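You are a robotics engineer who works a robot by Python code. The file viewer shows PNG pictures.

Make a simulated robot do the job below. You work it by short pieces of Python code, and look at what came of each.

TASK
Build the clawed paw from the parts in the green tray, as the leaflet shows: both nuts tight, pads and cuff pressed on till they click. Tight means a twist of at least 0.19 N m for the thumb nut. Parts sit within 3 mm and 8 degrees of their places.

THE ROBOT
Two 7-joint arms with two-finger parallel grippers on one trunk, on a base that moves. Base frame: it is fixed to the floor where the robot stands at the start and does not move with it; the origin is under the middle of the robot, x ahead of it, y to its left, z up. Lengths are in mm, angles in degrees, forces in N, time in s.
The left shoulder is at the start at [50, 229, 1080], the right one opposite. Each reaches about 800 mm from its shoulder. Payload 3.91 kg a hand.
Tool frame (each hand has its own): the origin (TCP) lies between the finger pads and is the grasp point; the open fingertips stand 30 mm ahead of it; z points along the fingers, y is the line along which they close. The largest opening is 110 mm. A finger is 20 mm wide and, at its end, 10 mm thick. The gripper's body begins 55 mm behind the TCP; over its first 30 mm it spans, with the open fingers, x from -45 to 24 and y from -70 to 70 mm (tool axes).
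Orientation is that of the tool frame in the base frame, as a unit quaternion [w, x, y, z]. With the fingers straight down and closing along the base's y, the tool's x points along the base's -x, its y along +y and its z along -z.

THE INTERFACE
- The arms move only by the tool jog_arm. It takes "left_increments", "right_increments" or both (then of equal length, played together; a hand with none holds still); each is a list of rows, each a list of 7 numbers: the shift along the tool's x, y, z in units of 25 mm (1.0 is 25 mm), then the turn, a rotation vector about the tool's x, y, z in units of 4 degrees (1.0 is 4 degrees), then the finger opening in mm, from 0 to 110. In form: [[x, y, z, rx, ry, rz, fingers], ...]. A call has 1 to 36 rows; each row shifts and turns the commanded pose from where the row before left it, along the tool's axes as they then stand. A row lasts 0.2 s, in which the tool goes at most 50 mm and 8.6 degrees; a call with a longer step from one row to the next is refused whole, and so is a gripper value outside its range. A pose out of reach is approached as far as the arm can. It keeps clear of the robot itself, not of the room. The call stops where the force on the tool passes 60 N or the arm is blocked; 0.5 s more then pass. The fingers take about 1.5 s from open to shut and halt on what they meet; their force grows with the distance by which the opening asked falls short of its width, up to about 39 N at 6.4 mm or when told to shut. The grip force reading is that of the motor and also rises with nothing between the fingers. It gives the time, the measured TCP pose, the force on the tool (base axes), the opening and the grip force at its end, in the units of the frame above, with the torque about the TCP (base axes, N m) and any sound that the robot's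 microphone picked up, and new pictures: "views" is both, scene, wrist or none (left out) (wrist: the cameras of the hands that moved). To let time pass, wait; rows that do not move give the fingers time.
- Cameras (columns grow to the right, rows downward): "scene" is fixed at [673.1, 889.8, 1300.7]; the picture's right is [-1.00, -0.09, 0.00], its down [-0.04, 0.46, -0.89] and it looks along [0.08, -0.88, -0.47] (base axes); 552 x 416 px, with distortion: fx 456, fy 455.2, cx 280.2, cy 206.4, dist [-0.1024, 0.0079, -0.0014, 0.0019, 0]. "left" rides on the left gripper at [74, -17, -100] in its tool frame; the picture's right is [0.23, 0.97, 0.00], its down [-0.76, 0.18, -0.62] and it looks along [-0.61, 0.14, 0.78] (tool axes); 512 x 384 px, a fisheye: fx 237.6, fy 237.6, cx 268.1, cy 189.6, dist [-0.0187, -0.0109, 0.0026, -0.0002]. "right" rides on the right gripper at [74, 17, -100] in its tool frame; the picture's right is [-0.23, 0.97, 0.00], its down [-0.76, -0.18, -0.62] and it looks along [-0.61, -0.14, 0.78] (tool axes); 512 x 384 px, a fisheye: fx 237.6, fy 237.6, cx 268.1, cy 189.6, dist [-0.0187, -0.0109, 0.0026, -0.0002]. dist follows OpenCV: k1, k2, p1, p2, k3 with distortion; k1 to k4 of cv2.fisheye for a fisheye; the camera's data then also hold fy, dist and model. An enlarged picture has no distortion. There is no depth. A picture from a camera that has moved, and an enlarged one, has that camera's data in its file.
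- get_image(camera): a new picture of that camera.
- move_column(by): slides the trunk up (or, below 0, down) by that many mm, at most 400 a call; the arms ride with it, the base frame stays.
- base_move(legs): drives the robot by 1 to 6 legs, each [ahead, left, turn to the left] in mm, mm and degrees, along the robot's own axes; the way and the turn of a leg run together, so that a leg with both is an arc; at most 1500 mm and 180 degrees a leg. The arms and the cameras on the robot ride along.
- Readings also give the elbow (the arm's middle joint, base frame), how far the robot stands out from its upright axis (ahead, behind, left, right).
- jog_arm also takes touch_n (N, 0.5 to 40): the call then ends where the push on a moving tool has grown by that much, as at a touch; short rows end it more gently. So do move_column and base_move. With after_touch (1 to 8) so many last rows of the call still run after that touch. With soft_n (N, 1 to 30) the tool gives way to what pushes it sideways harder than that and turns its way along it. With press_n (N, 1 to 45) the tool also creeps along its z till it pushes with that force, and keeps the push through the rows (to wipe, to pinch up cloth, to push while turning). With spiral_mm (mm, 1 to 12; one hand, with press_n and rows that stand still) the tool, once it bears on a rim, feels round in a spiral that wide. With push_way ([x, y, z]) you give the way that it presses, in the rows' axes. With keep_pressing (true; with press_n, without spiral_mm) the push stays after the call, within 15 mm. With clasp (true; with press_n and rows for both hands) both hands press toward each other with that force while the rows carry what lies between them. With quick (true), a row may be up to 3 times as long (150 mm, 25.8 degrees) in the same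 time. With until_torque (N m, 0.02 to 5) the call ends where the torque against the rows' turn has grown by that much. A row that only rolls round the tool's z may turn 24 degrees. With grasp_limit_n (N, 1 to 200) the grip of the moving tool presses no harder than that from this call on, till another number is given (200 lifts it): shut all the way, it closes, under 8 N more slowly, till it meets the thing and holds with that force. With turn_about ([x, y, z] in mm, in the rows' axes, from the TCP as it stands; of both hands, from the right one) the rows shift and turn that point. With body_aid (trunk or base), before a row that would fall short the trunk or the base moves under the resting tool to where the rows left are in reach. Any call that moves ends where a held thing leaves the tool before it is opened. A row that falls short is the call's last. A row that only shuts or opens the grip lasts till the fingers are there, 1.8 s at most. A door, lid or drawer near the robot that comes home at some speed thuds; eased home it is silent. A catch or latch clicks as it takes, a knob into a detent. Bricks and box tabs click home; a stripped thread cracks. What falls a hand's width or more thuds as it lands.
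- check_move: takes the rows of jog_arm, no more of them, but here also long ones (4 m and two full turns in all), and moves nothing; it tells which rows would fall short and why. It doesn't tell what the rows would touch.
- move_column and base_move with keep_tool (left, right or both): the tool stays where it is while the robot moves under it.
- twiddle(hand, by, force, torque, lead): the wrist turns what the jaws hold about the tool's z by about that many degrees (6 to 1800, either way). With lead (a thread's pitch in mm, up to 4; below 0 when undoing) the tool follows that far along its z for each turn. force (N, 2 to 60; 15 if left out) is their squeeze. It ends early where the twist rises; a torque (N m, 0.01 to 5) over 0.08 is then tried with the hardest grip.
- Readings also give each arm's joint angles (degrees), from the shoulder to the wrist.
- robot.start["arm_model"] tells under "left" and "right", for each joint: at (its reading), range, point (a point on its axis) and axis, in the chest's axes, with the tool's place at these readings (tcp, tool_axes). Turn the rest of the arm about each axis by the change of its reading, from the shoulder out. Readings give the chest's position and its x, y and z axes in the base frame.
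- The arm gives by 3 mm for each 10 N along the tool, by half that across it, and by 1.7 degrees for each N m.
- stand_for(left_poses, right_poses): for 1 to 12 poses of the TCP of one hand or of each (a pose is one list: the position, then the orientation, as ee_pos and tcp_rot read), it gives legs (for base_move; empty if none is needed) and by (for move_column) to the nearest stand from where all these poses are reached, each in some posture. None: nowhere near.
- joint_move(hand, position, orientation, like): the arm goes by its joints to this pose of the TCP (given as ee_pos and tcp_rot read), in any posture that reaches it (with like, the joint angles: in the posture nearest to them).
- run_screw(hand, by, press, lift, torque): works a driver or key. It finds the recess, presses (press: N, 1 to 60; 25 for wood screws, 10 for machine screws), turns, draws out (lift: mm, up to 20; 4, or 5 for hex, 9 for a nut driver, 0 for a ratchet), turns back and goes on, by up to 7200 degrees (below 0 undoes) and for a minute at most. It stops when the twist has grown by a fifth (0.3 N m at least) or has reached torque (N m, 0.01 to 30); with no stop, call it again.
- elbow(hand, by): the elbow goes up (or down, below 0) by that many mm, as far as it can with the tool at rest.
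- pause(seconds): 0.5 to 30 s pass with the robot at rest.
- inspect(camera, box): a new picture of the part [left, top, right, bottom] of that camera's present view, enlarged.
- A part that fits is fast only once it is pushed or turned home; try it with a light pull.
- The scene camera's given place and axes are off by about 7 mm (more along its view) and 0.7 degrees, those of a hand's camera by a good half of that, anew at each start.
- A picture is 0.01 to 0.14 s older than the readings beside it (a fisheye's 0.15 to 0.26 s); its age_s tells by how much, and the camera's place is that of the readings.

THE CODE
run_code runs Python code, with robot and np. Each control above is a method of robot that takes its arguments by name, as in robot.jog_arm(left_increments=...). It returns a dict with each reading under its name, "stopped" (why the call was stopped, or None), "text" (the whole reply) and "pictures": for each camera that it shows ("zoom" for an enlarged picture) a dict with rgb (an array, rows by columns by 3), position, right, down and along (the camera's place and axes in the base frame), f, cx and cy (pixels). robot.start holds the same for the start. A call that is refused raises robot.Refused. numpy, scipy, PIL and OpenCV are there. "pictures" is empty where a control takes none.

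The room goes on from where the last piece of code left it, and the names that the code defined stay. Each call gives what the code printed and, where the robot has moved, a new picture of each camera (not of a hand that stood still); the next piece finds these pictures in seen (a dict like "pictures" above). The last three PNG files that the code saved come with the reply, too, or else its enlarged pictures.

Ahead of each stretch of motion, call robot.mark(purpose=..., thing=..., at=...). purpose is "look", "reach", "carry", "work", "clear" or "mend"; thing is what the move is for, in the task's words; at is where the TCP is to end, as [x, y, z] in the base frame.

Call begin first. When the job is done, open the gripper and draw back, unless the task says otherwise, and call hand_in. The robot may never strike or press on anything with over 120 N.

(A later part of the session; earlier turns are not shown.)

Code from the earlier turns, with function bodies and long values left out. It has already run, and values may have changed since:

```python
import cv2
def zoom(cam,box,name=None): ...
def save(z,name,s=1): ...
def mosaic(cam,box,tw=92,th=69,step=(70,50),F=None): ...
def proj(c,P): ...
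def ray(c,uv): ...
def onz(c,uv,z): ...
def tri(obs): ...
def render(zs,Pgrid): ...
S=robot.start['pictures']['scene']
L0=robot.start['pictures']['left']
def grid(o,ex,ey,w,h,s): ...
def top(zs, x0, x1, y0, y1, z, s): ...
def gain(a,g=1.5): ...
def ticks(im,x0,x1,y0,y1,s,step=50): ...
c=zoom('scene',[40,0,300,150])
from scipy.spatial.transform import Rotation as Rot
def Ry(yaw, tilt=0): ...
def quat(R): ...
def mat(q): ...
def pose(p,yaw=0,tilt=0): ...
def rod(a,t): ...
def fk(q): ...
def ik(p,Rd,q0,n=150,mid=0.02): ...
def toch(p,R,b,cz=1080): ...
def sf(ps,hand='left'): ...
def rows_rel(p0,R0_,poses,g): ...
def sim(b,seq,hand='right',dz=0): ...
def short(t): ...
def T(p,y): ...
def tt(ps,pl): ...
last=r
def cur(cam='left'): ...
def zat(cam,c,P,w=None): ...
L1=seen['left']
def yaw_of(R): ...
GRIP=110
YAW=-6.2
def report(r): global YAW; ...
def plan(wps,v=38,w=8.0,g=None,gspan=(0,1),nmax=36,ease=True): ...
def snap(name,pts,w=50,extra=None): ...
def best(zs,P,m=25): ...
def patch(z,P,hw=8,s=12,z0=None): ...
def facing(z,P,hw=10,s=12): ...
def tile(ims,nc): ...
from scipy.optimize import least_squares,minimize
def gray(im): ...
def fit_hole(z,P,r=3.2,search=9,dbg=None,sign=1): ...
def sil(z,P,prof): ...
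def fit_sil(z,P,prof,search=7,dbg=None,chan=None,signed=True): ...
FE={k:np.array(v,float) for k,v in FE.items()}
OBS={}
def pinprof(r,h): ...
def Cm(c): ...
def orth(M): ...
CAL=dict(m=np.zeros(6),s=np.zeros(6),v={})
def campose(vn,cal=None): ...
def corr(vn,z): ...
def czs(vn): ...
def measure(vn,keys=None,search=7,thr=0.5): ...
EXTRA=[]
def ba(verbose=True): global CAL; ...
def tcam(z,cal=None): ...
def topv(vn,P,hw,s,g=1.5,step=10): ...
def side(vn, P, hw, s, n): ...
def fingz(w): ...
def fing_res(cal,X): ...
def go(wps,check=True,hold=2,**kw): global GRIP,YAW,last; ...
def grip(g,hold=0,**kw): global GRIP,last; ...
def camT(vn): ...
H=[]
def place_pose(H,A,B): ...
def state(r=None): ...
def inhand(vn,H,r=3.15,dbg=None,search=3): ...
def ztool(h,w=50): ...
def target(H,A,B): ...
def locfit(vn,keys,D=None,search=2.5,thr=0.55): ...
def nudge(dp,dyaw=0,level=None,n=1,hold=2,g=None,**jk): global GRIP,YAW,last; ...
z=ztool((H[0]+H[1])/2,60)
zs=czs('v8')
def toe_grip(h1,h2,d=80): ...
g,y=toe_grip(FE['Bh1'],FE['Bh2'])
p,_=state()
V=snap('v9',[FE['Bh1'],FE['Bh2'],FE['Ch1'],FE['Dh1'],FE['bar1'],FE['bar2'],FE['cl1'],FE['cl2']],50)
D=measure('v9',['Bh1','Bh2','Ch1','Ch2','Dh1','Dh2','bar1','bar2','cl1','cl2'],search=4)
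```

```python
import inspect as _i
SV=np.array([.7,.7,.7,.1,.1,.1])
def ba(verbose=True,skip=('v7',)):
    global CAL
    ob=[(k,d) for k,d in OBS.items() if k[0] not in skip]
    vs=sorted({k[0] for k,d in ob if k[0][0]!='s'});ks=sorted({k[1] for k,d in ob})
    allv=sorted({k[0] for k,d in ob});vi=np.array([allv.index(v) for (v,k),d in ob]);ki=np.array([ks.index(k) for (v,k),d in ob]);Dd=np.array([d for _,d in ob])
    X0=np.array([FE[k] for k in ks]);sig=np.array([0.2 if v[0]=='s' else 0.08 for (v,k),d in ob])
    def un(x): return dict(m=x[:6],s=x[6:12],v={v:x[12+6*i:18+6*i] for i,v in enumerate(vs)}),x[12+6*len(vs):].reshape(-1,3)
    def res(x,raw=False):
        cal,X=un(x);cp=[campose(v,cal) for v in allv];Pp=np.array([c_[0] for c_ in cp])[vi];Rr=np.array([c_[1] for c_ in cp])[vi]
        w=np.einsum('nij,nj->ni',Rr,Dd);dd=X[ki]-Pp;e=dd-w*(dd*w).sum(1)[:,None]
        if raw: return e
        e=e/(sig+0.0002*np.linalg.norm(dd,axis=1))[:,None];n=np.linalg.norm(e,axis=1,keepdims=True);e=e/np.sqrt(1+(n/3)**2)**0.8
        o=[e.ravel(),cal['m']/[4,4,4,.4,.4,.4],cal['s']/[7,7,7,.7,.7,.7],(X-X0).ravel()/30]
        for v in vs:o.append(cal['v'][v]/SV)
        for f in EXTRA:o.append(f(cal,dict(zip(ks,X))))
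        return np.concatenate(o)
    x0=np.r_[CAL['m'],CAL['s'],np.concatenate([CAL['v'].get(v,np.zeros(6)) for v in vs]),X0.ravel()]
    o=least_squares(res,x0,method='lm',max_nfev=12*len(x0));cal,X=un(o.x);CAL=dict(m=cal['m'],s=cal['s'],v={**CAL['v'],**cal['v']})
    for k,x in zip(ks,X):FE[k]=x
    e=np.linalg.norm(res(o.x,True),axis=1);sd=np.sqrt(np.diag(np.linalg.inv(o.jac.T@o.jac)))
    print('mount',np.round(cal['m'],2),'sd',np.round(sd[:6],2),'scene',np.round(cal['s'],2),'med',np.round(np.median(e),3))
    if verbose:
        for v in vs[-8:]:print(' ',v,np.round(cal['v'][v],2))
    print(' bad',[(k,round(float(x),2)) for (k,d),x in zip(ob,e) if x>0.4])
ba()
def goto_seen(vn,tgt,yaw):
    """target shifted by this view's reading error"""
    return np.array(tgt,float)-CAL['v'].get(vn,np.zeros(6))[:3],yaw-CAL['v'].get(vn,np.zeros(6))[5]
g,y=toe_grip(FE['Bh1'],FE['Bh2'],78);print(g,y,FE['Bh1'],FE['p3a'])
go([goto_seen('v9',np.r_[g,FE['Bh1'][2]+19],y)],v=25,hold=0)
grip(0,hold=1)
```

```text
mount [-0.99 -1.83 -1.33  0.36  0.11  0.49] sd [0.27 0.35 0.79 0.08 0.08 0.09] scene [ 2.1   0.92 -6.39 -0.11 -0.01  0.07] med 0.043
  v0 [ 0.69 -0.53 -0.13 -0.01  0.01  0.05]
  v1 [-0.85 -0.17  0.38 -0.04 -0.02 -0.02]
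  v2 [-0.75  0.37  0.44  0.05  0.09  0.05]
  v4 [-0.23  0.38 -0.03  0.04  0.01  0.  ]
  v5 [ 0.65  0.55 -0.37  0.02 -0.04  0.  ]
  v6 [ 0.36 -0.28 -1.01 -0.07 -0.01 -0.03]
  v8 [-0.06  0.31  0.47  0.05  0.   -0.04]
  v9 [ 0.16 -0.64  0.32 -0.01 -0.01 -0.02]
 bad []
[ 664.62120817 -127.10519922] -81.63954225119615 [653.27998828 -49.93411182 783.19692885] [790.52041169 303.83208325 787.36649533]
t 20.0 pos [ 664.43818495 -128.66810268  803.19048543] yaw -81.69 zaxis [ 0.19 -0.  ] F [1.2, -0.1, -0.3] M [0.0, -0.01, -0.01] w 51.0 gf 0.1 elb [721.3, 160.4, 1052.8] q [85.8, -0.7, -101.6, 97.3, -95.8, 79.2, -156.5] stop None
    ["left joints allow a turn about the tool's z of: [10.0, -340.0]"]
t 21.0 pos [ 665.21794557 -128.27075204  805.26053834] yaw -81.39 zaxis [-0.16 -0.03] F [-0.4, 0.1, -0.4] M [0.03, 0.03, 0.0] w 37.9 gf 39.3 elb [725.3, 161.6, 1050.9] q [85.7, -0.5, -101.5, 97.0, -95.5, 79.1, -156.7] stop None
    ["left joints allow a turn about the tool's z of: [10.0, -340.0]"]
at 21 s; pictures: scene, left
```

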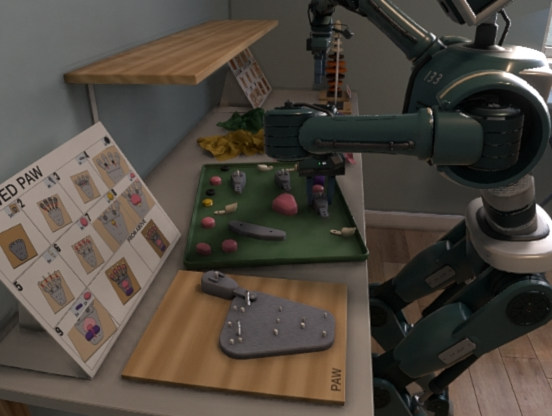

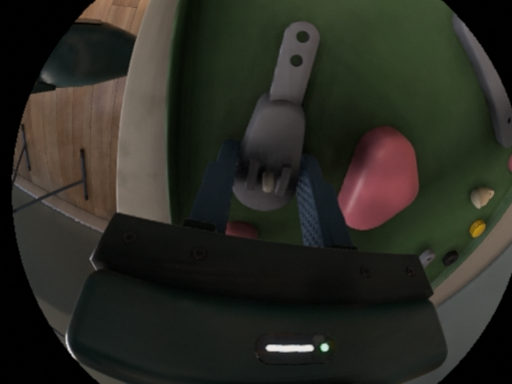

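```python
def held2(H,sp,r=3.15,D=None,search=4,w=60):
    H=[np.array(h,float) for h in H]
    if np.linalg.norm(H[0]-H[1])<20: zs=[tcam(ztool((H[0]+H[1])/2,w))]*2
    else: zs=[tcam(ztool(h,50)) for h in H]
    Q=[fit_hole(z,h,r,search,D) for z,h in zip(zs,H)];pc=zs[0]['position'];s=sp/np.linalg.norm(Q[0][0]-Q[1][0])
    out=[pc+(q[0]-pc)*s for q in Q];print('  held',np.round(out,2).tolist(),[(round(q[1],2),round(q[2],2)) for q in Q]);return out
D=[];H=held2([(78,0,20),(65,0,20)],13.04,D=D)
xy,y=place_pose(H,FE['p3a'],FE['p3b']);print(xy,y)
ZP=FE['p3a'][2]-3.8;zseat=ZP+8+H[0][2];print(zseat)
p,_=state()
robot.mark(purpose='carry',thing='second toe',at=[xy[0],xy[1],zseat])
go([([p[0]+2,p[1]+3,845],YAW+1),([780,90,872],-42),([xy[0]-6,xy[1]-15,866],y-2),([xy[0],xy[1],846],y),([xy[0],xy[1],zseat+11.5],y)],v=36)
for k in 'ab': FE['t4'+k]=FE['p4'+k]+[0.03,-0.18,4.2]
NV=10
def hover_fit(keys,H,tg,sp,D,**kw):
    global NV
    vn='v%d'%NV;NV+=1
    snap(vn,[FE[k] for k in keys],50);locfit(vn,keys,D);H=held2(H,sp,D=D,search=2,**kw);pt,Rt=camT(vn)
    e=[FE[k]-(pt+Rt@h) for h,k in zip(H,tg)]
    W=[pt+Rt@h for h in H];a=FE[tg[1]]-FE[tg[0]];b=W[1]-W[0];dy=np.degrees(np.arctan2(a[1],a[0])-np.arctan2(b[1],b[0]))
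    mid=(W[0]+W[1])/2;Rz=Rot.from_euler('z',dy,degrees=True).as_matrix();dp=(FE[tg[0]]+FE[tg[1]])/2-(pt+Rz@(mid-pt));dp[2]=0
    print('  tool',np.round(pt,2),'lean',np.round(Rt[:2,2]*57.3,2),'err',np.round(e,2).tolist(),'-> dp',np.round(dp,2),'dyaw %.2f'%dy)
    return H,pt,dp,dy
H,pt,dp,dy=hover_fit(['t4a','t4b','p2a','p2b','p1a','p1b'],H,['p3a','p3b'],13.04,D)
save(tile(D,12),'a.png')
```

```text
held [[78.5, -1.15, 20.74], [65.46, -0.97, 20.74]] [(np.float64(3.22), np.float64(0.03)), (np.float64(3.24), np.float64(0.02))]
[867.71238427 289.59348338] -11.288438499526137
812.3061557350943
t 24.9 pos [867.58724058 289.5971328  819.87714791] yaw -11.47 zaxis [0.28 0.2 ] F [0.1, -0.3, -1.1] M [0.02, -0.03, 0.03] w 37.8 gf 38.9 elb [618.7, 449.2, 1068.6] q [89.1, 58.6, -101.1, 89.8, -90.6, 78.1, -154.0] stop None
    ["left joints allow a turn about the tool's z of: [10.0, -320.0]"]
  view v10 6 [ 0.57 -1.24  0.97 -0.01 -0.01  0.02] max res 0.06
  held [[78.53, -1.14, 20.25], [65.49, -0.96, 20.25]] [(np.float64(3.27), np.float64(0.02)), (np.float64(3.27), np.float64(0.01))]
  tool [868.17 288.37 820.86] lean [0.29 0.19] err [[-0.56, 0.92, -12.9], [-0.57, 0.97, -12.98]] -> dp [-0.53  1.16  0.  ] dyaw 0.17
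at 25 s; pictures: scene, left, a.png
```

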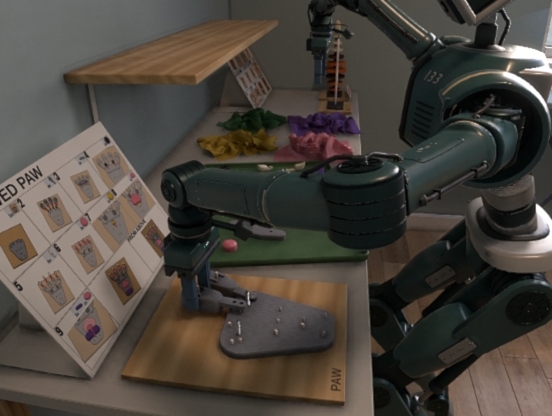

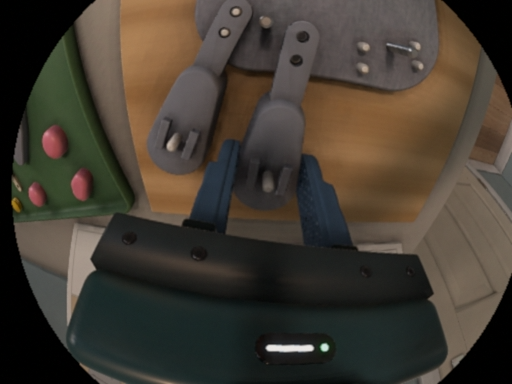

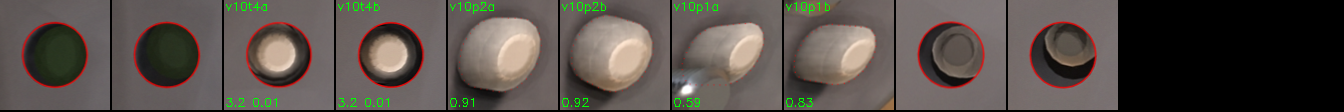

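```python
EST=dict(p=pt.copy(),R=camT('v10')[1],var=0.05)
def cam_state():
    c=cur('left');m=CAL['m'];R=orth(Cm(c));p=c['position']+R@m[:3];R=R@Rot.from_rotvec(np.radians(m[3:])).as_matrix()
    tc=tcam(L0);Rt=R@Cm(tc).T;return p-Rt@tc['position'],Rt
def state(r=None): return EST['p'].copy(),EST['R'].copy()
def fuse(rows=None):
    """blend the commanded pose with the two noisy readings"""
    pc,Rc=cam_state();pe=np.array(last['left_ee_pos']);Re=mat(last['left_tcp_rot'])
    pm=0.65*pc+0.35*pe;Rm=orth(0.6*Rc+0.4*Re)
    if rows is None or last['stopped']: EST.update(p=pm,R=Rm,var=0.5);return
    p,R=EST['p'],EST['R'];dist=0
    for r_ in rows:
        p=p+R@np.array(r_[:3])*25;R=R@Rot.from_rotvec(np.radians(np.array(r_[3:6])*4)).as_matrix();dist+=np.linalg.norm(r_[:3])*25
    var=EST['var']+min(0.3,0.02+dist*0.01);K=var/(var+0.5)
    if np.linalg.norm(pm-p)>4: K=1
    EST.update(p=p+K*(pm-p),R=orth(R*(1-K)+K*Rm),var=max(var*(1-K),0.05))
def jog(rows,**jk):
    global last
    last=robot.jog_arm(left_increments=rows,**jk);fuse(None if any(k in jk for k in('press_n','soft_n')) else rows);return last
def report(r):
    global YAW
    p,R=state();y=yaw_of(R);YAW=y+360*round((YAW-y)/360)
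    print('t',r['time_s'],'pos',np.round(p,1),'yaw %.1f'%YAW,'lean',np.round(R[:2,2]*57.3,1),'F',r['left_contact_force'],'M',r['left_ft_torque'],'w',r['left_grip_width'],'elb',np.round(r['left_elbow']),'q',np.round(r['left_joint angles']).astype(int),'stop',(r['stopped'] or '')[:110])
    extra=[l for l in r['text'].split('\n') if not l.startswith(('left_','right_','time_s','trunk travel','robot x','stands out','chest ','left joints allow','stopped in'))]
    if extra: print('   ',extra)
def go(wps,check=True,hold=2,**kw):
    global GRIP,YAW
    jk={k:kw.pop(k) for k in list(kw) if k in('touch_n','grasp_limit_n','after_touch','soft_n')}
    rows,y,g1=plan(wps,**kw)
    rows+=[[0,0,0,0,0,0,float(g1)]]*hold
    if check:
        t=robot.check_move(left_increments=rows[:36])['text']
        if 'every row' not in t: raise RuntimeError(t)
    for i in range(0,len(rows),36):
        jog(rows[i:i+36],**jk)
        if last['stopped']: break
    GRIP=g1
    if not last['stopped']:YAW=y
    report(last)
def grip(g,hold=0,**kw):
    global GRIP
    jog([[0,0,0,0,0,0,float(g)]]*(1+hold),**kw);GRIP=g;report(last)
def steps(dps,dyaw=0,hold=0,g=None,**jk):
    """small steps in base axes; the turn goes with the first"""
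    global GRIP
    p0,R0_=state();R1=Rot.from_euler('z',dyaw,degrees=True).as_matrix()@R0_
    if g is not None: GRIP=g
    jog(rows_rel(p0,R0_,[(p0+d,R1) for d in np.cumsum(np.array(dps,float),0)],GRIP)+[[0,0,0,0,0,0,float(GRIP)]]*hold,**jk);report(last)
_lf=locfit
def locfit(vn,keys,D=None,search=2.5,thr=0.55):
    _lf(vn,keys,D,search,thr)
    if sum((vn,k) in OBS for k in keys)>=3:
        p,R=camT(vn);EST.update(p=p,R=orth(EST['R']+R),var=0.05)
steps([dp],dy,hold=2)
D=[];KK=['t4a','t4b','p2a','p2b','p1b']
H,pt,dp,dy=hover_fit(KK,H,['p3a','p3b'],13.04,D)
dz=ZP+8+H[0][2]-pt[2];print(dz)
if np.linalg.norm(dp)<0.7:
    steps([dp+[0,0,-0.8]]+[[0,0,(dz+0.8)/4]]*4,dy,hold=2,touch_n=6)
    H2,pt,dp,dy=hover_fit(KK,H,['p3a','p3b'],13.04,D)
z=ztool((H[0]+H[1])/2,60);zs=zat('scene',S,(820,295,790));save(tile([gain(z['rgb']),gain(zs['rgb'])],2),'b.png')
```

```text
t 25.6 pos [867.6 289.6 820.8] yaw -11.3 lean [0.3 0.2] F [0.3, -0.2, -0.6] M [0.01, 0.04, 0.01] w 37.8 elb [ 622.  453. 1073.] q [  89   59 -101   90  -91   78 -154] stop 
  view v11 5 [ 0.16  0.02 -0.13  0.   -0.    0.02] max res 0.05
  held [[78.52, -1.14, 20.29], [65.48, -0.97, 20.29]] [(np.float64(3.25), np.float64(0.02)), (np.float64(3.26), np.float64(0.01))]
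  tool [867.92 289.93 821.04] lean [0.21 0.09] err [[-0.29, -0.62, -13.14], [-0.3, -0.56, -13.2]] -> dp [-0.24 -0.32  0.  ] dyaw 0.22
-9.192200073342178
t 27.3 pos [867.6 289.9 812.1] yaw -11.1 lean [0.2 0.1] F [0.7, 0.0, -0.3] M [-0.01, 0.0, 0.01] w 37.8 elb [ 621.  454. 1069.] q [  88   59 -101   90  -91   77 -154] stop 
  view v12 5 [-0.39 -0.67 -0.6  -0.01  0.01  0.01] max res 0.06
  held [[78.5, -1.12, 20.37], [65.46, -0.96, 20.37]] [(np.float64(3.26), np.float64(0.01)), (np.float64(3.25), np.float64(0.01))]
  tool [867.39 290.08 812.67] lean [0.35 0.15] err [[0.3, -0.05, -4.5], [0.27, -0.12, -4.59]] -> dp [ 0.21 -0.47  0.  ] dyaw -0.31
at 27 s; pictures: scene, left, b.png
```

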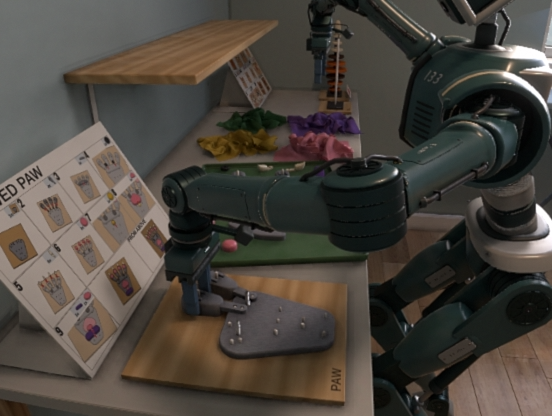

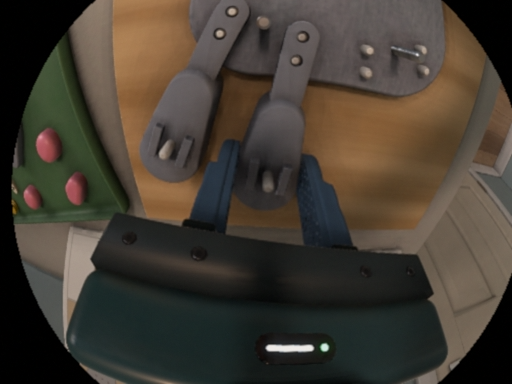

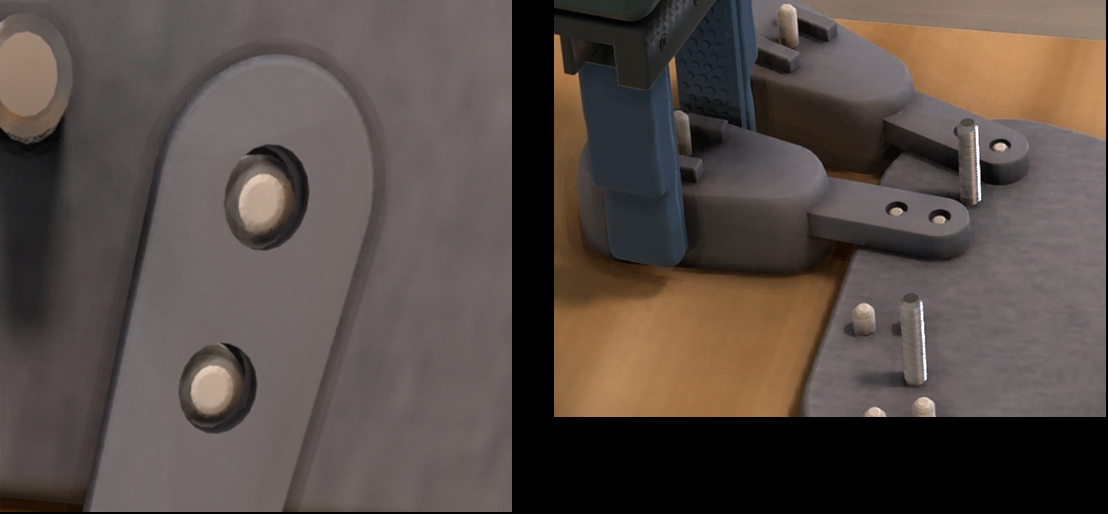

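```python
p,_=state()
robot.mark(purpose='clear',thing='second toe',at=[p[0],p[1],860])
grip(46)
go([([p[0],p[1],862],YAW)],v=30,hold=0)
for k in 'ab': FE['t3'+k]=FE['p3'+k]+[0,0,4.2]
def sim(b,seq,dz=0):
    ch=np.array(last['chest position']);hd=last['robot x, y, heading'][2];Rb=Rot.from_euler('z',hd,degrees=True).as_matrix()
    p0,Rr=state();ps=[]
    pc=Rb.T@(p0-[ch[0],ch[1],0]);Rn=Rot.from_euler('z',b[2],degrees=True).as_matrix();lastp=(Rn@pc+[b[0],b[1],dz],YAW-hd+b[2]);start=lastp
    for p,yaw in seq:
        n=max(1,int(abs(yaw-lastp[1])/60)+1,int(np.linalg.norm(np.array(p)-lastp[0])/200)+1)
        for s in np.linspace(0,1,n+1)[1:]:
            pc,Rc=toch(lastp[0]+(np.array(p)-lastp[0])*s,Ry(lastp[1]+(yaw-lastp[1])*s),b,cz=dz);ps.append((Rb@pc+[ch[0],ch[1],0],Rb@Rc))
        lastp=(np.array(p,float),yaw)
    t=robot.check_move(left_increments=rows_rel(p0,Rr,ps,50))['text']
    return short(t)[:110]+' /%d'%len(ps)
gC,yC=toe_grip(FE['Ch1'],FE['Ch2'],78);gD,yD=toe_grip(FE['Dh1'],FE['Dh2'],78);print(gC,yC,gD,yD)
g2,y2=toe_grip(FE['p2a'],FE['p2b'],78);g1,y1=toe_grip(FE['p1a'],FE['p1b'],78);print(g2,y2,g1,y1)
for b in [(370,-75,-15),(365,-120,-25),(360,-120,-30),(365,-100,-35),(365,-110,-42)]:
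    print(b)
    print('  C',sim(b,[([820,0,860],-45),(np.r_[gC,803],yC),([850,100,860],-35),(np.r_[g2,812],y2)]))
    print('  D',sim(b,[([870,0,860],-45),(np.r_[gD,803],yD),([870,100,860],-35),(np.r_[g1,812],y1)]))
```

```text
t 27.9 pos [867.4 290.2 812.7] yaw -11.0 lean [0.3 0.1] F [-0.4, -0.3, -0.1] M [0.01, 0.0, -0.02] w 46.0 elb [ 621.  454. 1069.] q [  88   59 -101   90  -91   77 -154] stop 
t 29.0 pos [867.5 290.1 862.1] yaw -11.0 lean [-0.1  0. ] F [-0.1, 0.6, -0.3] M [0.0, 0.02, -0.05] w 46.0 elb [ 619.  453. 1082.] q [  93   59  -98   90  -89   84 -154] stop 
[ 768.32946794 -263.19236792] -75.68552984089608 [ 890.66273618 -245.72314961] -80.57824331388376
[870.01808988 347.10309319] 5.109715475522855 [855.83277819 403.37359198] 21.16133191637117
(370, -75, -15)
  C every row is in reach /7
  D FS: row 3, 4 (row 3: joint 7 at its end; short by 91.0 mm and 13.0 degrees; another posture of the arm reaches /7
(365, -120, -25)
  C every row is in reach /7
  D FS: row 3, 4 (row 3: joint 7 at its end; short by 54.0 mm and 8.0 degrees; another posture of the arm reaches  /7
(360, -120, -30)
  C every row is in reach /7
  D FS: row 3 (row 3: joint 7 at its end; short by 42.0 mm and 6.0 degrees; another posture of the arm reaches the /7
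(365, -100, -35)
  C every row is in reach /7
  D FS: row 3 (row 3: joint 7 at its end; short by 16.0 mm and 2.0 degrees; another posture of the arm reaches the /7
(365, -110, -42)
  C every row is in reach /8
  D every row is in reach /8
at 29 s; pictures: scene, left
```

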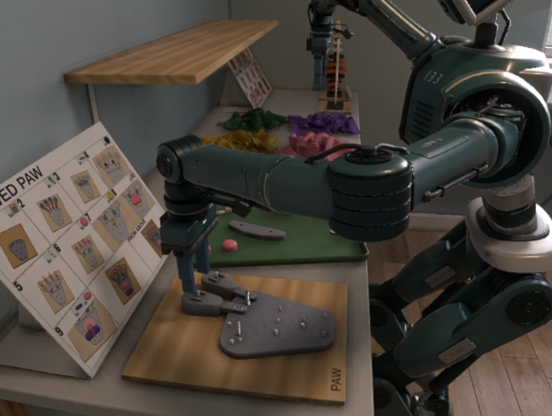

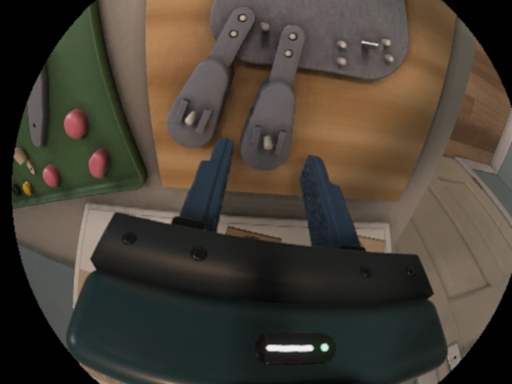

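```python
def standw(ps):
    r=robot.stand_for(left_poses=ps);x,y,h=last['robot x, y, heading']
    if r.get('legs') is None: return None
    for a,l,t in r['legs']:
        x+=a*np.cos(np.radians(h))-l*np.sin(np.radians(h));y+=a*np.sin(np.radians(h))+l*np.cos(np.radians(h));h+=t
    return (round(x),round(y),round(h),r['by'])
out=set()
for x in (900,950,1000,1050,1100):
    for y in (-350,-250,-150,-50,50):
        try: out.add(standw([pose((x,y,900),60)]))
        except Exception as e: print(e)
print(sorted([o for o in out if o],key=lambda o:(o[2],o[1])))
z=zoom('scene',[350,180,552,340]);save(gain(z['rgb'],1.8),'a.png',1.5)
```

```text
[(408, -85, -96, -200.0), (333, -77, -96, 0.0), (325, -151, -66, 0.0), (333, -77, -66, 0.0), (341, -2, -66, 0.0), (325, -151, -36, 0.0), (333, -77, -36, 0.0), (341, -2, -36, 0.0), (416, -10, -6, 0.0)]
at 29 s; pictures: scene, a.png
```

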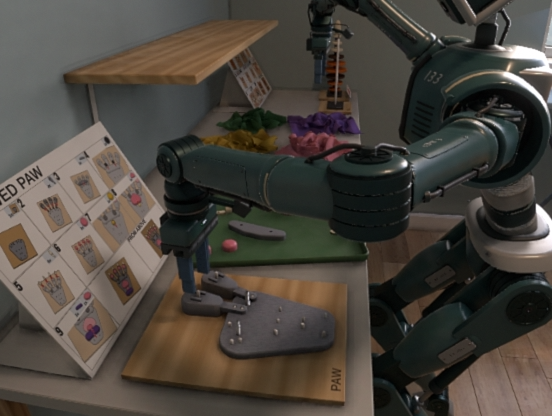

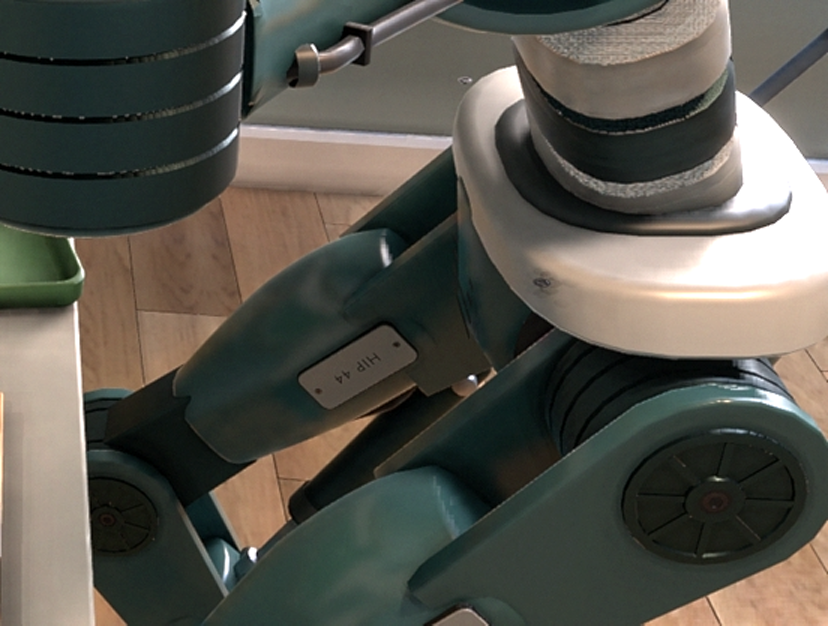

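```python
cS=corr('s0',c);l1=corr('v1',L1)
print('iron foot',onz(corr('s0',S),(490,290),0),onz(corr('s0',S),(472,245),0),'board',onz(corr('s0',S),(475,100),880))
im=cv2.resize(gain(L1['rgb'][220:340,0:120]),None,fx=5,fy=5,interpolation=cv2.INTER_CUBIC)
for zc in (1080,1100,1120):
    for uv in [(512,316),(93,303)]:
        P=onz(cS,np.array(uv)/1.5,zc);q=(proj(l1,P)-[0,220])*5+2;cv2.circle(im,tuple(q.astype(int)),4,(255,0,0) if zc==1100 else (0,255,255),-1);print(zc,np.round(P))
save(im,'a.png')
def toe_grip2(h1,h2,off):
    g,y=toe_grip(h1,h2,88.5);return g,y+off
gD,yD=toe_grip2(FE['Dh1'],FE['Dh2'],9);g1,y1=toe_grip2(FE['p1a'],FE['p1b'],9)
for b in [(358,-120,-32),(355,-130,-33),(350,-120,-36)]:
    print(b,'  D',sim(b,[([830,0,860],-45),(np.r_[gD,803],yD),([830,100,860],-35),(np.r_[g1,812],y1)]))
    print('  C',sim(b,[([820,0,860],-45),(np.r_[gC,803],yC),([850,100,860],-35),(np.r_[g2,812],y2)]))
```

```text
iron foot [-146.41631462 -824.78259461    0.        ] [ -170.78135801 -1215.70377678     0.        ] board [ 102.01594609 -802.55257328  880.        ]
1080 [ 936.  -61. 1080.]
1080 [1249.  -76. 1080.]
1100 [ 912.   28. 1100.]
1100 [1196.   14. 1100.]
1120 [ 888.  116. 1120.]
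1120 [1142.  104. 1120.]
(358, -120, -32)   D every row is in reach /7
  C every row is in reach /7
(355, -130, -33)   D every row is in reach /7
  C every row is in reach /7
(350, -120, -36)   D every row is in reach /7
  C every row is in reach /7
at 29 s; pictures: scene, a.png
```

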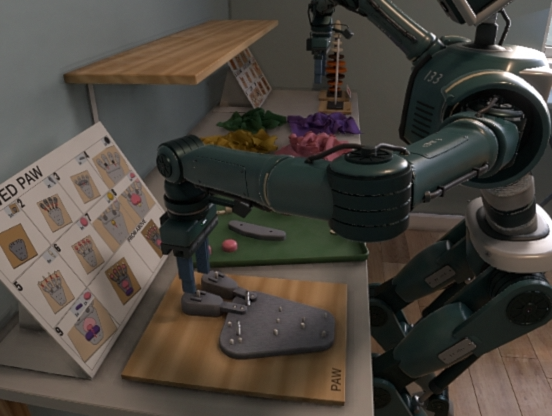

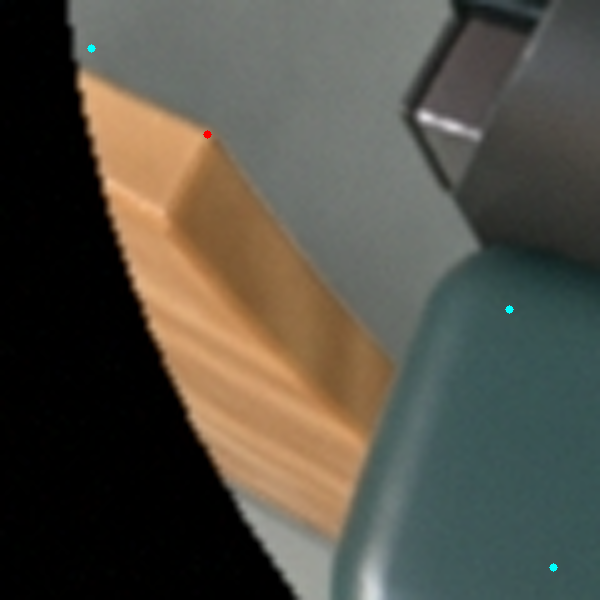

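```python
def drive(x,y,h,**kw):
    global last
    x0,y0,h0=last['robot x, y, heading'];t=h-h0;hm=np.radians(h0+t/2);d=np.array([x-x0,y-y0]);s=np.sinc(np.radians(t)/2/np.pi)
    last=robot.base_move(legs=[[float((d[0]*np.cos(hm)+d[1]*np.sin(hm))/s),float((-d[0]*np.sin(hm)+d[1]*np.cos(hm))/s),float(t)]],**kw)
    fuse();report(last);print(last['robot x, y, heading'],last['chest position'])
robot.mark(purpose='reach',thing='third toe',at=[gC[0],gC[1],803])
go([([750,155,866],-36)],hold=0,g=52)
drive(352,-122,-34)
go([([gC[0]+2,gC[1]+8,858],yC+1),([gC[0],gC[1],840],yC)],v=34)
def pre(keys,extra=(),search=4,w=50):
    global NV
    vn='v%d'%NV;NV+=1;D=[]
    snap(vn,[FE[k] for k in keys]+list(extra),w);D=measure(vn,keys,search=search);return vn,D
vn,D=pre(['Ch1','Ch2','Dh1','Dh2','bar1','bar2','cl2'],[(670,-215,780),(670,-290,780),(745,-110,780),(745,-345,770),(825,-345,770),(945,-180,770),(945,-340,770)])
save(tile(D,12),'a.png')
```

```text
t 30.9 pos [750.6 155.3 865.6] yaw -36.1 lean [-0.1 -0.1] F [-0.3, -0.7, 0.7] M [-0.01, 0.03, 0.01] w 50.6 elb [ 638.  436. 1088.] q [  94   54  -99  120  -91   84 -144] stop 
t 32.9 pos [ 788.  -173.5  866. ] yaw -63.9 lean [-0.3  0. ] F [0.9, -0.2, 0.1] M [0.01, 0.01, -0.02] w 50.6 elb [ 822.  122. 1084.] q [  94   54  -98  120  -91   84 -144] stop 
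[351.1, -128.2, -34.2] [352.7, -125.2, 1078.1]
t 34.4 pos [ 768.4 -263.6  840.8] yaw -75.7 lean [-0.  -0.1] F [-0.1, -1.0, 0.0] M [0.0, -0.03, -0.01] w 50.6 elb [ 833.   27. 1074.] q [  90   36  -98  108  -93   82 -149] stop
at 34 s; pictures: scene, right, left, a.png
```

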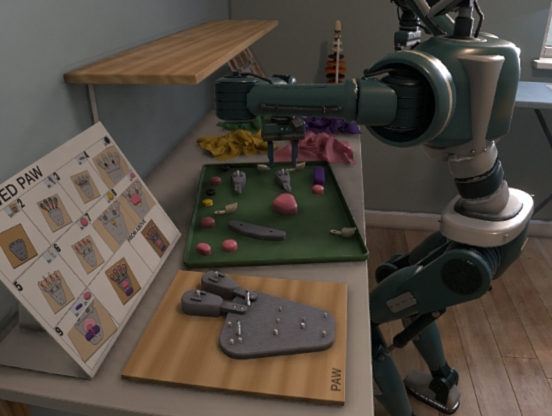

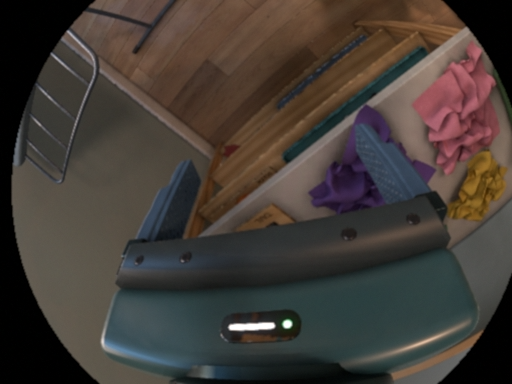

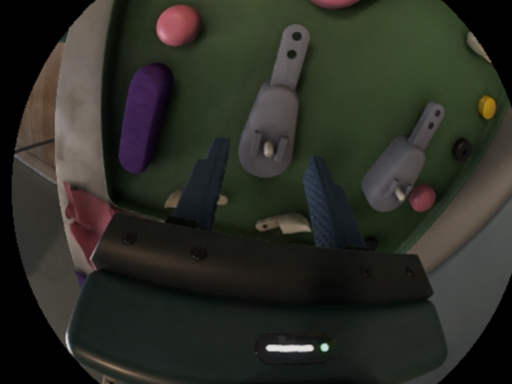

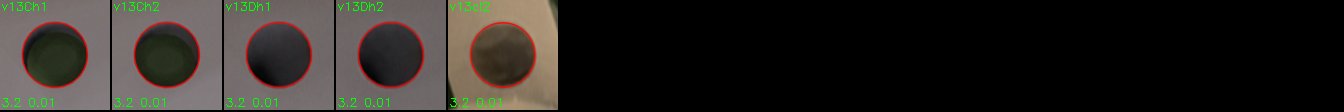

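```python
locfit(vn,['Ch1','Ch2','Dh1','Dh2','cl2'])
go([(np.r_[gC,FE['Ch1'][2]+19.5],yC)],v=25,hold=0)
grip(0,hold=1)
D=[];H=held2([(78,0,20),(65,0,20)],13.04,D=D)
xy,y=place_pose(H,FE['p2a'],FE['p2b']);zseat=ZP+8+H[0][2];print(xy,y,zseat)
p,_=state()
robot.mark(purpose='carry',thing='third toe',at=[xy[0],xy[1],zseat])
go([([p[0]+1,p[1]+3,842],YAW+1),([805,-60,858],-50),([845,200,870],-10),([xy[0]-2,xy[1]-10,866],y),([xy[0],xy[1],846],y),([xy[0],xy[1],zseat+11],y)],v=38)
KK=['t4a','t4b','t3a','t3b','p1a','p1b']
H,pt,dp,dy=hover_fit(KK,H,['p2a','p2b'],13.04,D)
save(tile(D,12),'a.png')
```

```text
view v13 5 [-0.28  0.57 -0.09  0.03  0.    0.03] max res 0.04
t 35.6 pos [ 768.8 -263.6  802. ] yaw -75.7 lean [-0.  -0.1] F [0.3, -0.6, 0.6] M [0.01, -0.02, 0.0] w 50.6 elb [ 831.   26. 1055.] q [  86   35 -100  106  -97   78 -149] stop 
t 36.6 pos [ 769.  -263.8  801.7] yaw -75.7 lean [-0.  -0.1] F [-0.1, -0.9, 0.5] M [-0.01, -0.01, -0.02] w 38.2 elb [ 831.   24. 1053.] q [  86   35 -100  106  -97   78 -149] stop 
  held [[78.94, -0.36, 18.61], [65.9, -0.3, 18.61]] [(np.float64(3.29), np.float64(0.01)), (np.float64(3.29), np.float64(0.01))]
[870.93775264 347.18269747] 4.843902784725123 810.1799311621178
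t 41.4 pos [871.5 347.6 822.1] yaw 4.8 lean [-0.  0.] F [0.5, -0.6, -0.2] M [0.05, 0.01, 0.02] w 38.3 elb [ 573.  344. 1056.] q [  98  118 -105   86  -93   82 -172] stop 
  view v14 5 [-0.97 -0.83  0.71 -0.01  0.01  0.  ] max res 0.04
  held [[78.94, -0.29, 18.58], [65.9, -0.22, 18.58]] [(np.float64(3.27), np.float64(0.01)), (np.float64(3.26), np.float64(0.01))]
  tool [872.02 346.82 823.92] lean [-0.    0.02] err [[-1.02, -0.0, -18.08], [-1.07, 0.04, -18.07]] -> dp [-1.07  0.26  0.  ] dyaw 0.19
at 41 s; pictures: scene, left, a.png
```

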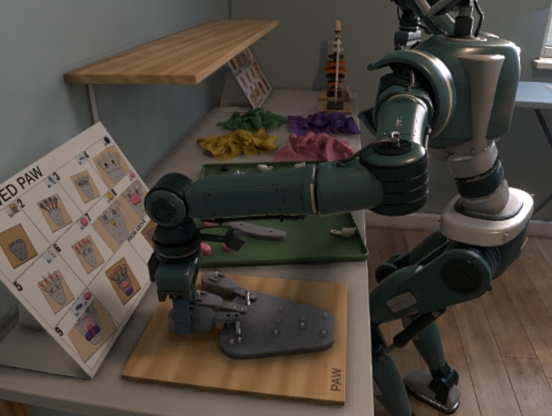

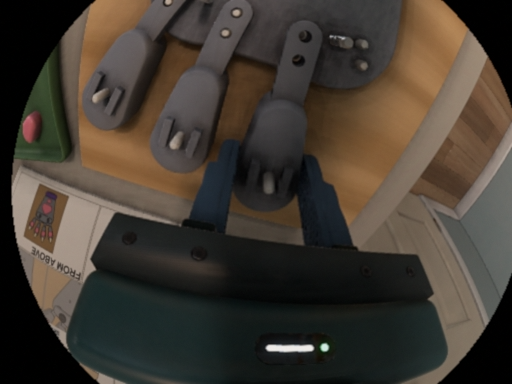

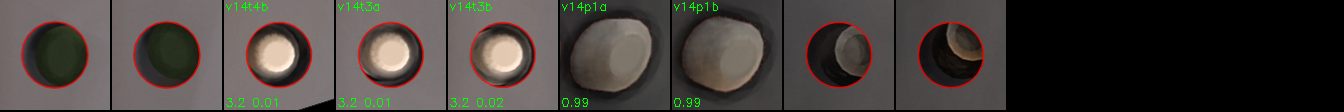

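```python
def seat_toe(H,pt,dp,dy,tg,KK):
    zs_=ZP+8+H[0][2];dz=zs_+9.0-pt[2]
    steps([dp+[0,0,min(dz,0)]],dy,hold=2)
    D=[];H,pt,dp,dy=hover_fit(KK,H,tg,13.04,D);dz=zs_-pt[2]
    if np.linalg.norm(dp)<0.8:
        steps([dp+[0,0,-0.8]]+[[0,0,(dz+0.8)/4]]*4,dy,hold=2,touch_n=6)
        hover_fit(KK,H,tg,13.04,D)
    z=ztool((H[0]+H[1])/2,60);zs=zat('scene',S,FE[tg[1]]+[20,0,0]);save(tile([gain(z['rgb']),gain(zs['rgb'])],2),'b.png')
seat_toe(H,pt,dp,dy,['p2a','p2b'],KK)
```

```text
t 42.1 pos [870.8 347.1 819.2] yaw 4.8 lean [-0.  0.] F [0.5, 0.2, -0.9] M [0.05, 0.0, 0.0] w 38.3 elb [ 573.  345. 1057.] q [  98  118 -105   86  -93   81 -172] stop 
  view v15 5 [ 0.61  0.2  -0.67  0.   -0.01  0.02] max res 0.06
  held [[78.93, -0.28, 18.48], [65.89, -0.23, 18.48]] [(np.float64(3.26), np.float64(0.02)), (np.float64(3.26), np.float64(0.01))]
  tool [871.13 346.72 819.24] lean [-0.03  0.11] err [[-0.14, 0.06, -13.53], [-0.19, 0.11, -13.52]] -> dp [-0.19  0.37  0.  ] dyaw 0.23
t 43.7 pos [870.9 347.4 810.2] yaw 5.0 lean [0.  0.1] F [2.3, 0.5, 0.3] M [-0.03, -0.03, 0.02] w 38.3 elb [ 573.  345. 1057.] q [  98  118 -107   86  -93   79 -172] stop 
  view v16 5 [-0.5  -0.92  0.24 -0.01  0.01  0.01] max res 0.05
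  held [[78.92, -0.26, 18.71], [65.88, -0.2, 18.71]] [(np.float64(3.26), np.float64(0.01)), (np.float64(3.25), np.float64(0.02))]
  tool [870.64 347.1  810.37] lean [0.15 0.1 ] err [[0.23, 0.33, -4.19], [0.19, 0.27, -4.21]] -> dp [ 0.24 -0.01  0.  ] dyaw -0.25
at 44 s; pictures: scene, left, b.png
```

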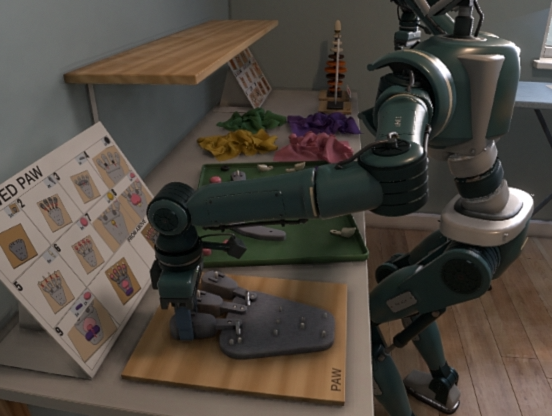

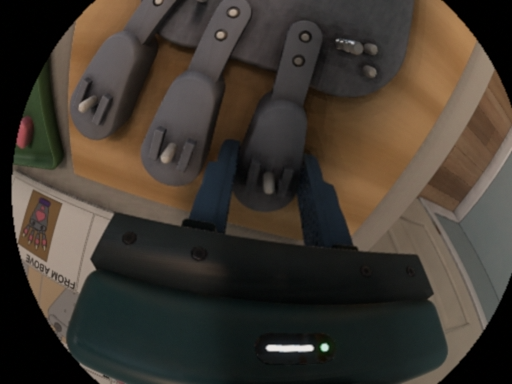

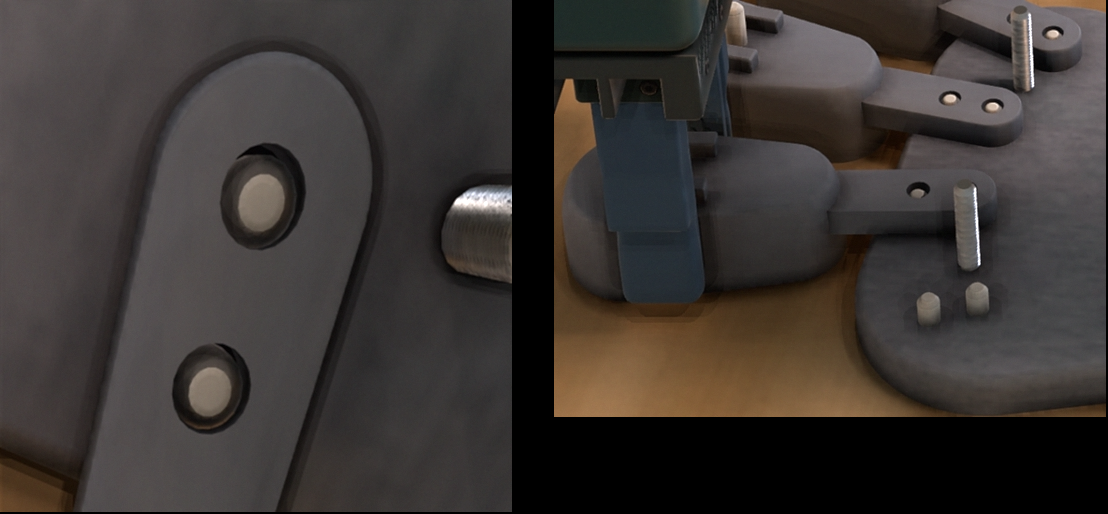

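```python
for k in 'ab': FE['t2'+k]=FE['p2'+k]+[0,0,4.2]
p,_=state()
robot.mark(purpose='clear',thing='third toe',at=[p[0],p[1],855])
grip(46)
go([([p[0],p[1],856],YAW)],v=30,hold=0,ease=False)
robot.mark(purpose='reach',thing='fourth toe',at=[gD[0],gD[1],802])
go([([850,180,860],-8),([850,-60,850],-46),([gD[0]-4,gD[1]+25,843],yD+2),([gD[0],gD[1],838],yD)],v=38,g=52)
vn,D=pre(['Dh1','Dh2','cl2','bar2'],[(945,-115,775),(950,-175,775),(948,-245,775),(945,-340,775),(825,-345,770),(745,-345,770),(745,-110,780),(670,-215,780),(670,-290,780),(895,-75,775),(920,-15,775)])
save(tile(D,12),'a.png')
```

```text
t 44.3 pos [870.6 347.3 810.2] yaw 5.1 lean [0.1 0.1] F [0.8, -0.1, 0.3] M [-0.03, 0.05, 0.05] w 46.5 elb [ 576.  346. 1054.] q [  98  118 -107   86  -93   79 -172] stop 
t 45.2 pos [869.8 347.6 856.5] yaw 5.1 lean [0. 0.] F [0.2, 0.6, -0.2] M [-0.04, 0.04, -0.01] w 46.5 elb [ 569.  344. 1059.] q [  97  120  -98   88  -93   87 -172] stop 
t 49.9 pos [ 893.4 -255.2  836.9] yaw -71.5 lean [0.  0.1] F [0.0, 0.2, -1.0] M [0.0, 0.05, -0.01] w 51.5 elb [ 831.   37. 1078.] q [  91   37 -100   86  -89   80 -169] stop
at 50 s; pictures: scene, left, a.png
```

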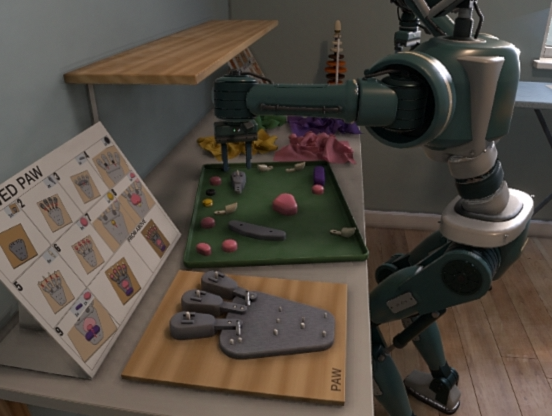

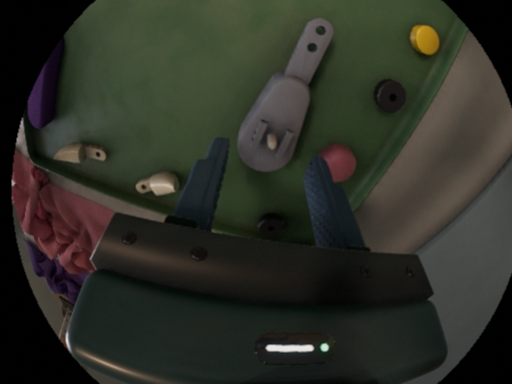

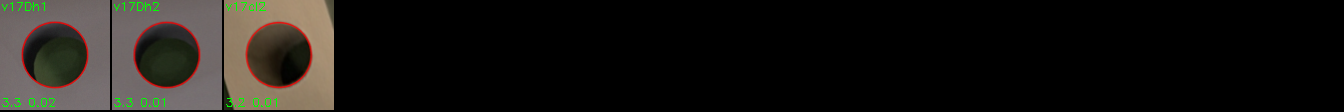

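```python
locfit(vn,['Dh1','Dh2','cl2']);vD=vn
B=(700,990,-380,-60);im=ticks(gain(top(czs(vn),*B,774,3.5),1.7),*B,3.5,20)
def draw_fingers(im,B,s,p,yaw,w):
    R=Ry(yaw)
    for sg in(-1,1):
        q=np.array([np.array(p)+R@[a,sg*(w/2+b_),0] for a,b_ in[(-10,0),(10,0),(10,10),(-10,10)]])
        cv2.polylines(im,[np.c_[(B[3]-q[:,1])*s,(B[1]-q[:,0])*s].astype(np.int32)],True,(0,255,255),1)
draw_fingers(im,B,3.5,np.r_[gD,0],yD,50);save(im,'a.png')
```

```text
view v17 3 [-1.88  0.07 -0.79 -0.01  0.03 -0.01] max res 0.04
at 50 s; pictures: a.png
```

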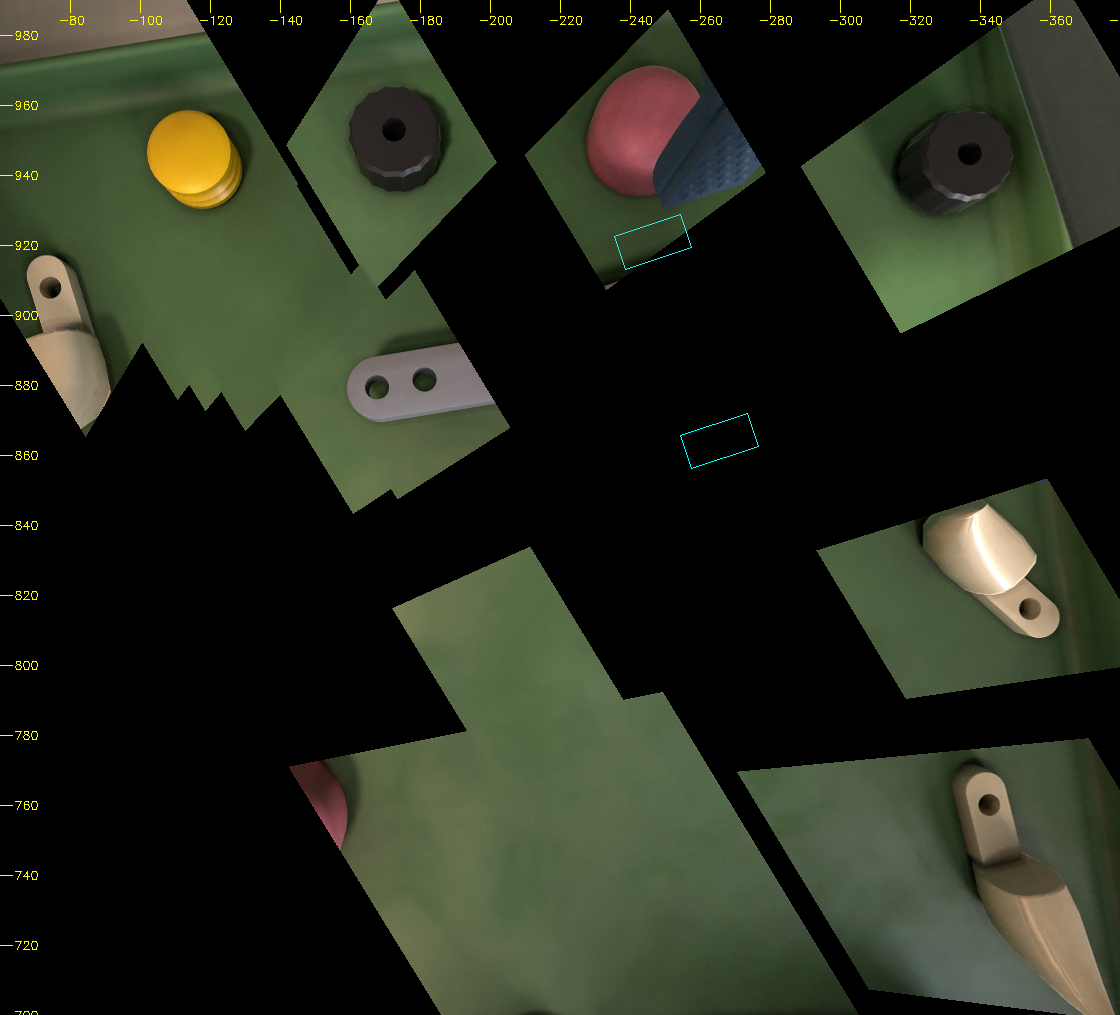

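```python
go([(np.r_[gD,FE['Dh1'][2]+19.5],yD)],v=25,hold=0)
pt,Rt=state();H=[Rt.T@(FE[k]-pt) for k in('Dh1','Dh2')]
grip(0,hold=1)
D=[];H=held2(H,13.04,D=D,search=5)
xy,y=place_pose(H,FE['p1a'],FE['p1b']);zseat=ZP+8+H[0][2];print(xy,y,zseat)
p,_=state()
robot.mark(purpose='carry',thing='fourth toe',at=[xy[0],xy[1],zseat])
go([([p[0]-2,p[1]+4,838],YAW+1),([845,-60,850],-42),([845,200,872],0),([xy[0]-1,xy[1]-12,868],y-1),([xy[0],xy[1],846],y),([xy[0],xy[1],zseat+11],y)],v=38)
KK=['t3a','t3b','t2a','t2b','t4b','mL']
H,pt,dp,dy=hover_fit(KK,H,['p1a','p1b'],13.04,D)
save(tile(D,12),'a.png')
```

```text
t 51.0 pos [ 892.7 -256.2  802.7] yaw -71.5 lean [0.  0.1] F [-0.1, -0.2, 0.0] M [-0.01, -0.01, 0.01] w 51.5 elb [ 833.   28. 1062.] q [  88   36 -101   84  -91   77 -170] stop 
t 52.0 pos [ 892.8 -256.3  802.9] yaw -71.5 lean [0.  0.1] F [0.9, 0.5, 0.6] M [0.0, 0.02, 0.01] w 39.2 elb [ 833.   28. 1062.] q [  88   36 -101   84  -91   77 -170] stop 
  held [[88.29, 13.04, 21.1], [75.37, 11.26, 21.09]] [(np.float64(3.22), np.float64(0.02)), (np.float64(3.22), np.float64(0.01))]
[866.59296679 406.65963976] 29.0390669575138 812.6637716228745
t 57.1 pos [866.3 406.7 823. ] yaw 29.0 lean [ 0.1 -0.1] F [-0.2, -0.4, 0.7] M [-0.03, -0.01, 0.0] w 39.2 elb [ 573.  342. 1051.] q [ 100  118 -106   74  -93   82 -160] stop 
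  view v18 1 [ 1.37 -1.16  0.05 -0.01 -0.02  0.  ] max res 0.03
  held [[88.27, 13.06, 20.93], [75.35, 11.27, 20.93]] [(np.float64(3.27), np.float64(0.01)), (np.float64(3.26), np.float64(0.01))]
  tool [867.33 405.31 822.48] lean [ 0.1  -0.08] err [[-0.67, 1.11, -14.31], [-0.73, 1.12, -14.22]] -> dp [-0.78  1.31  0.  ] dyaw 0.15
at 57 s; pictures: scene, left, a.png
```

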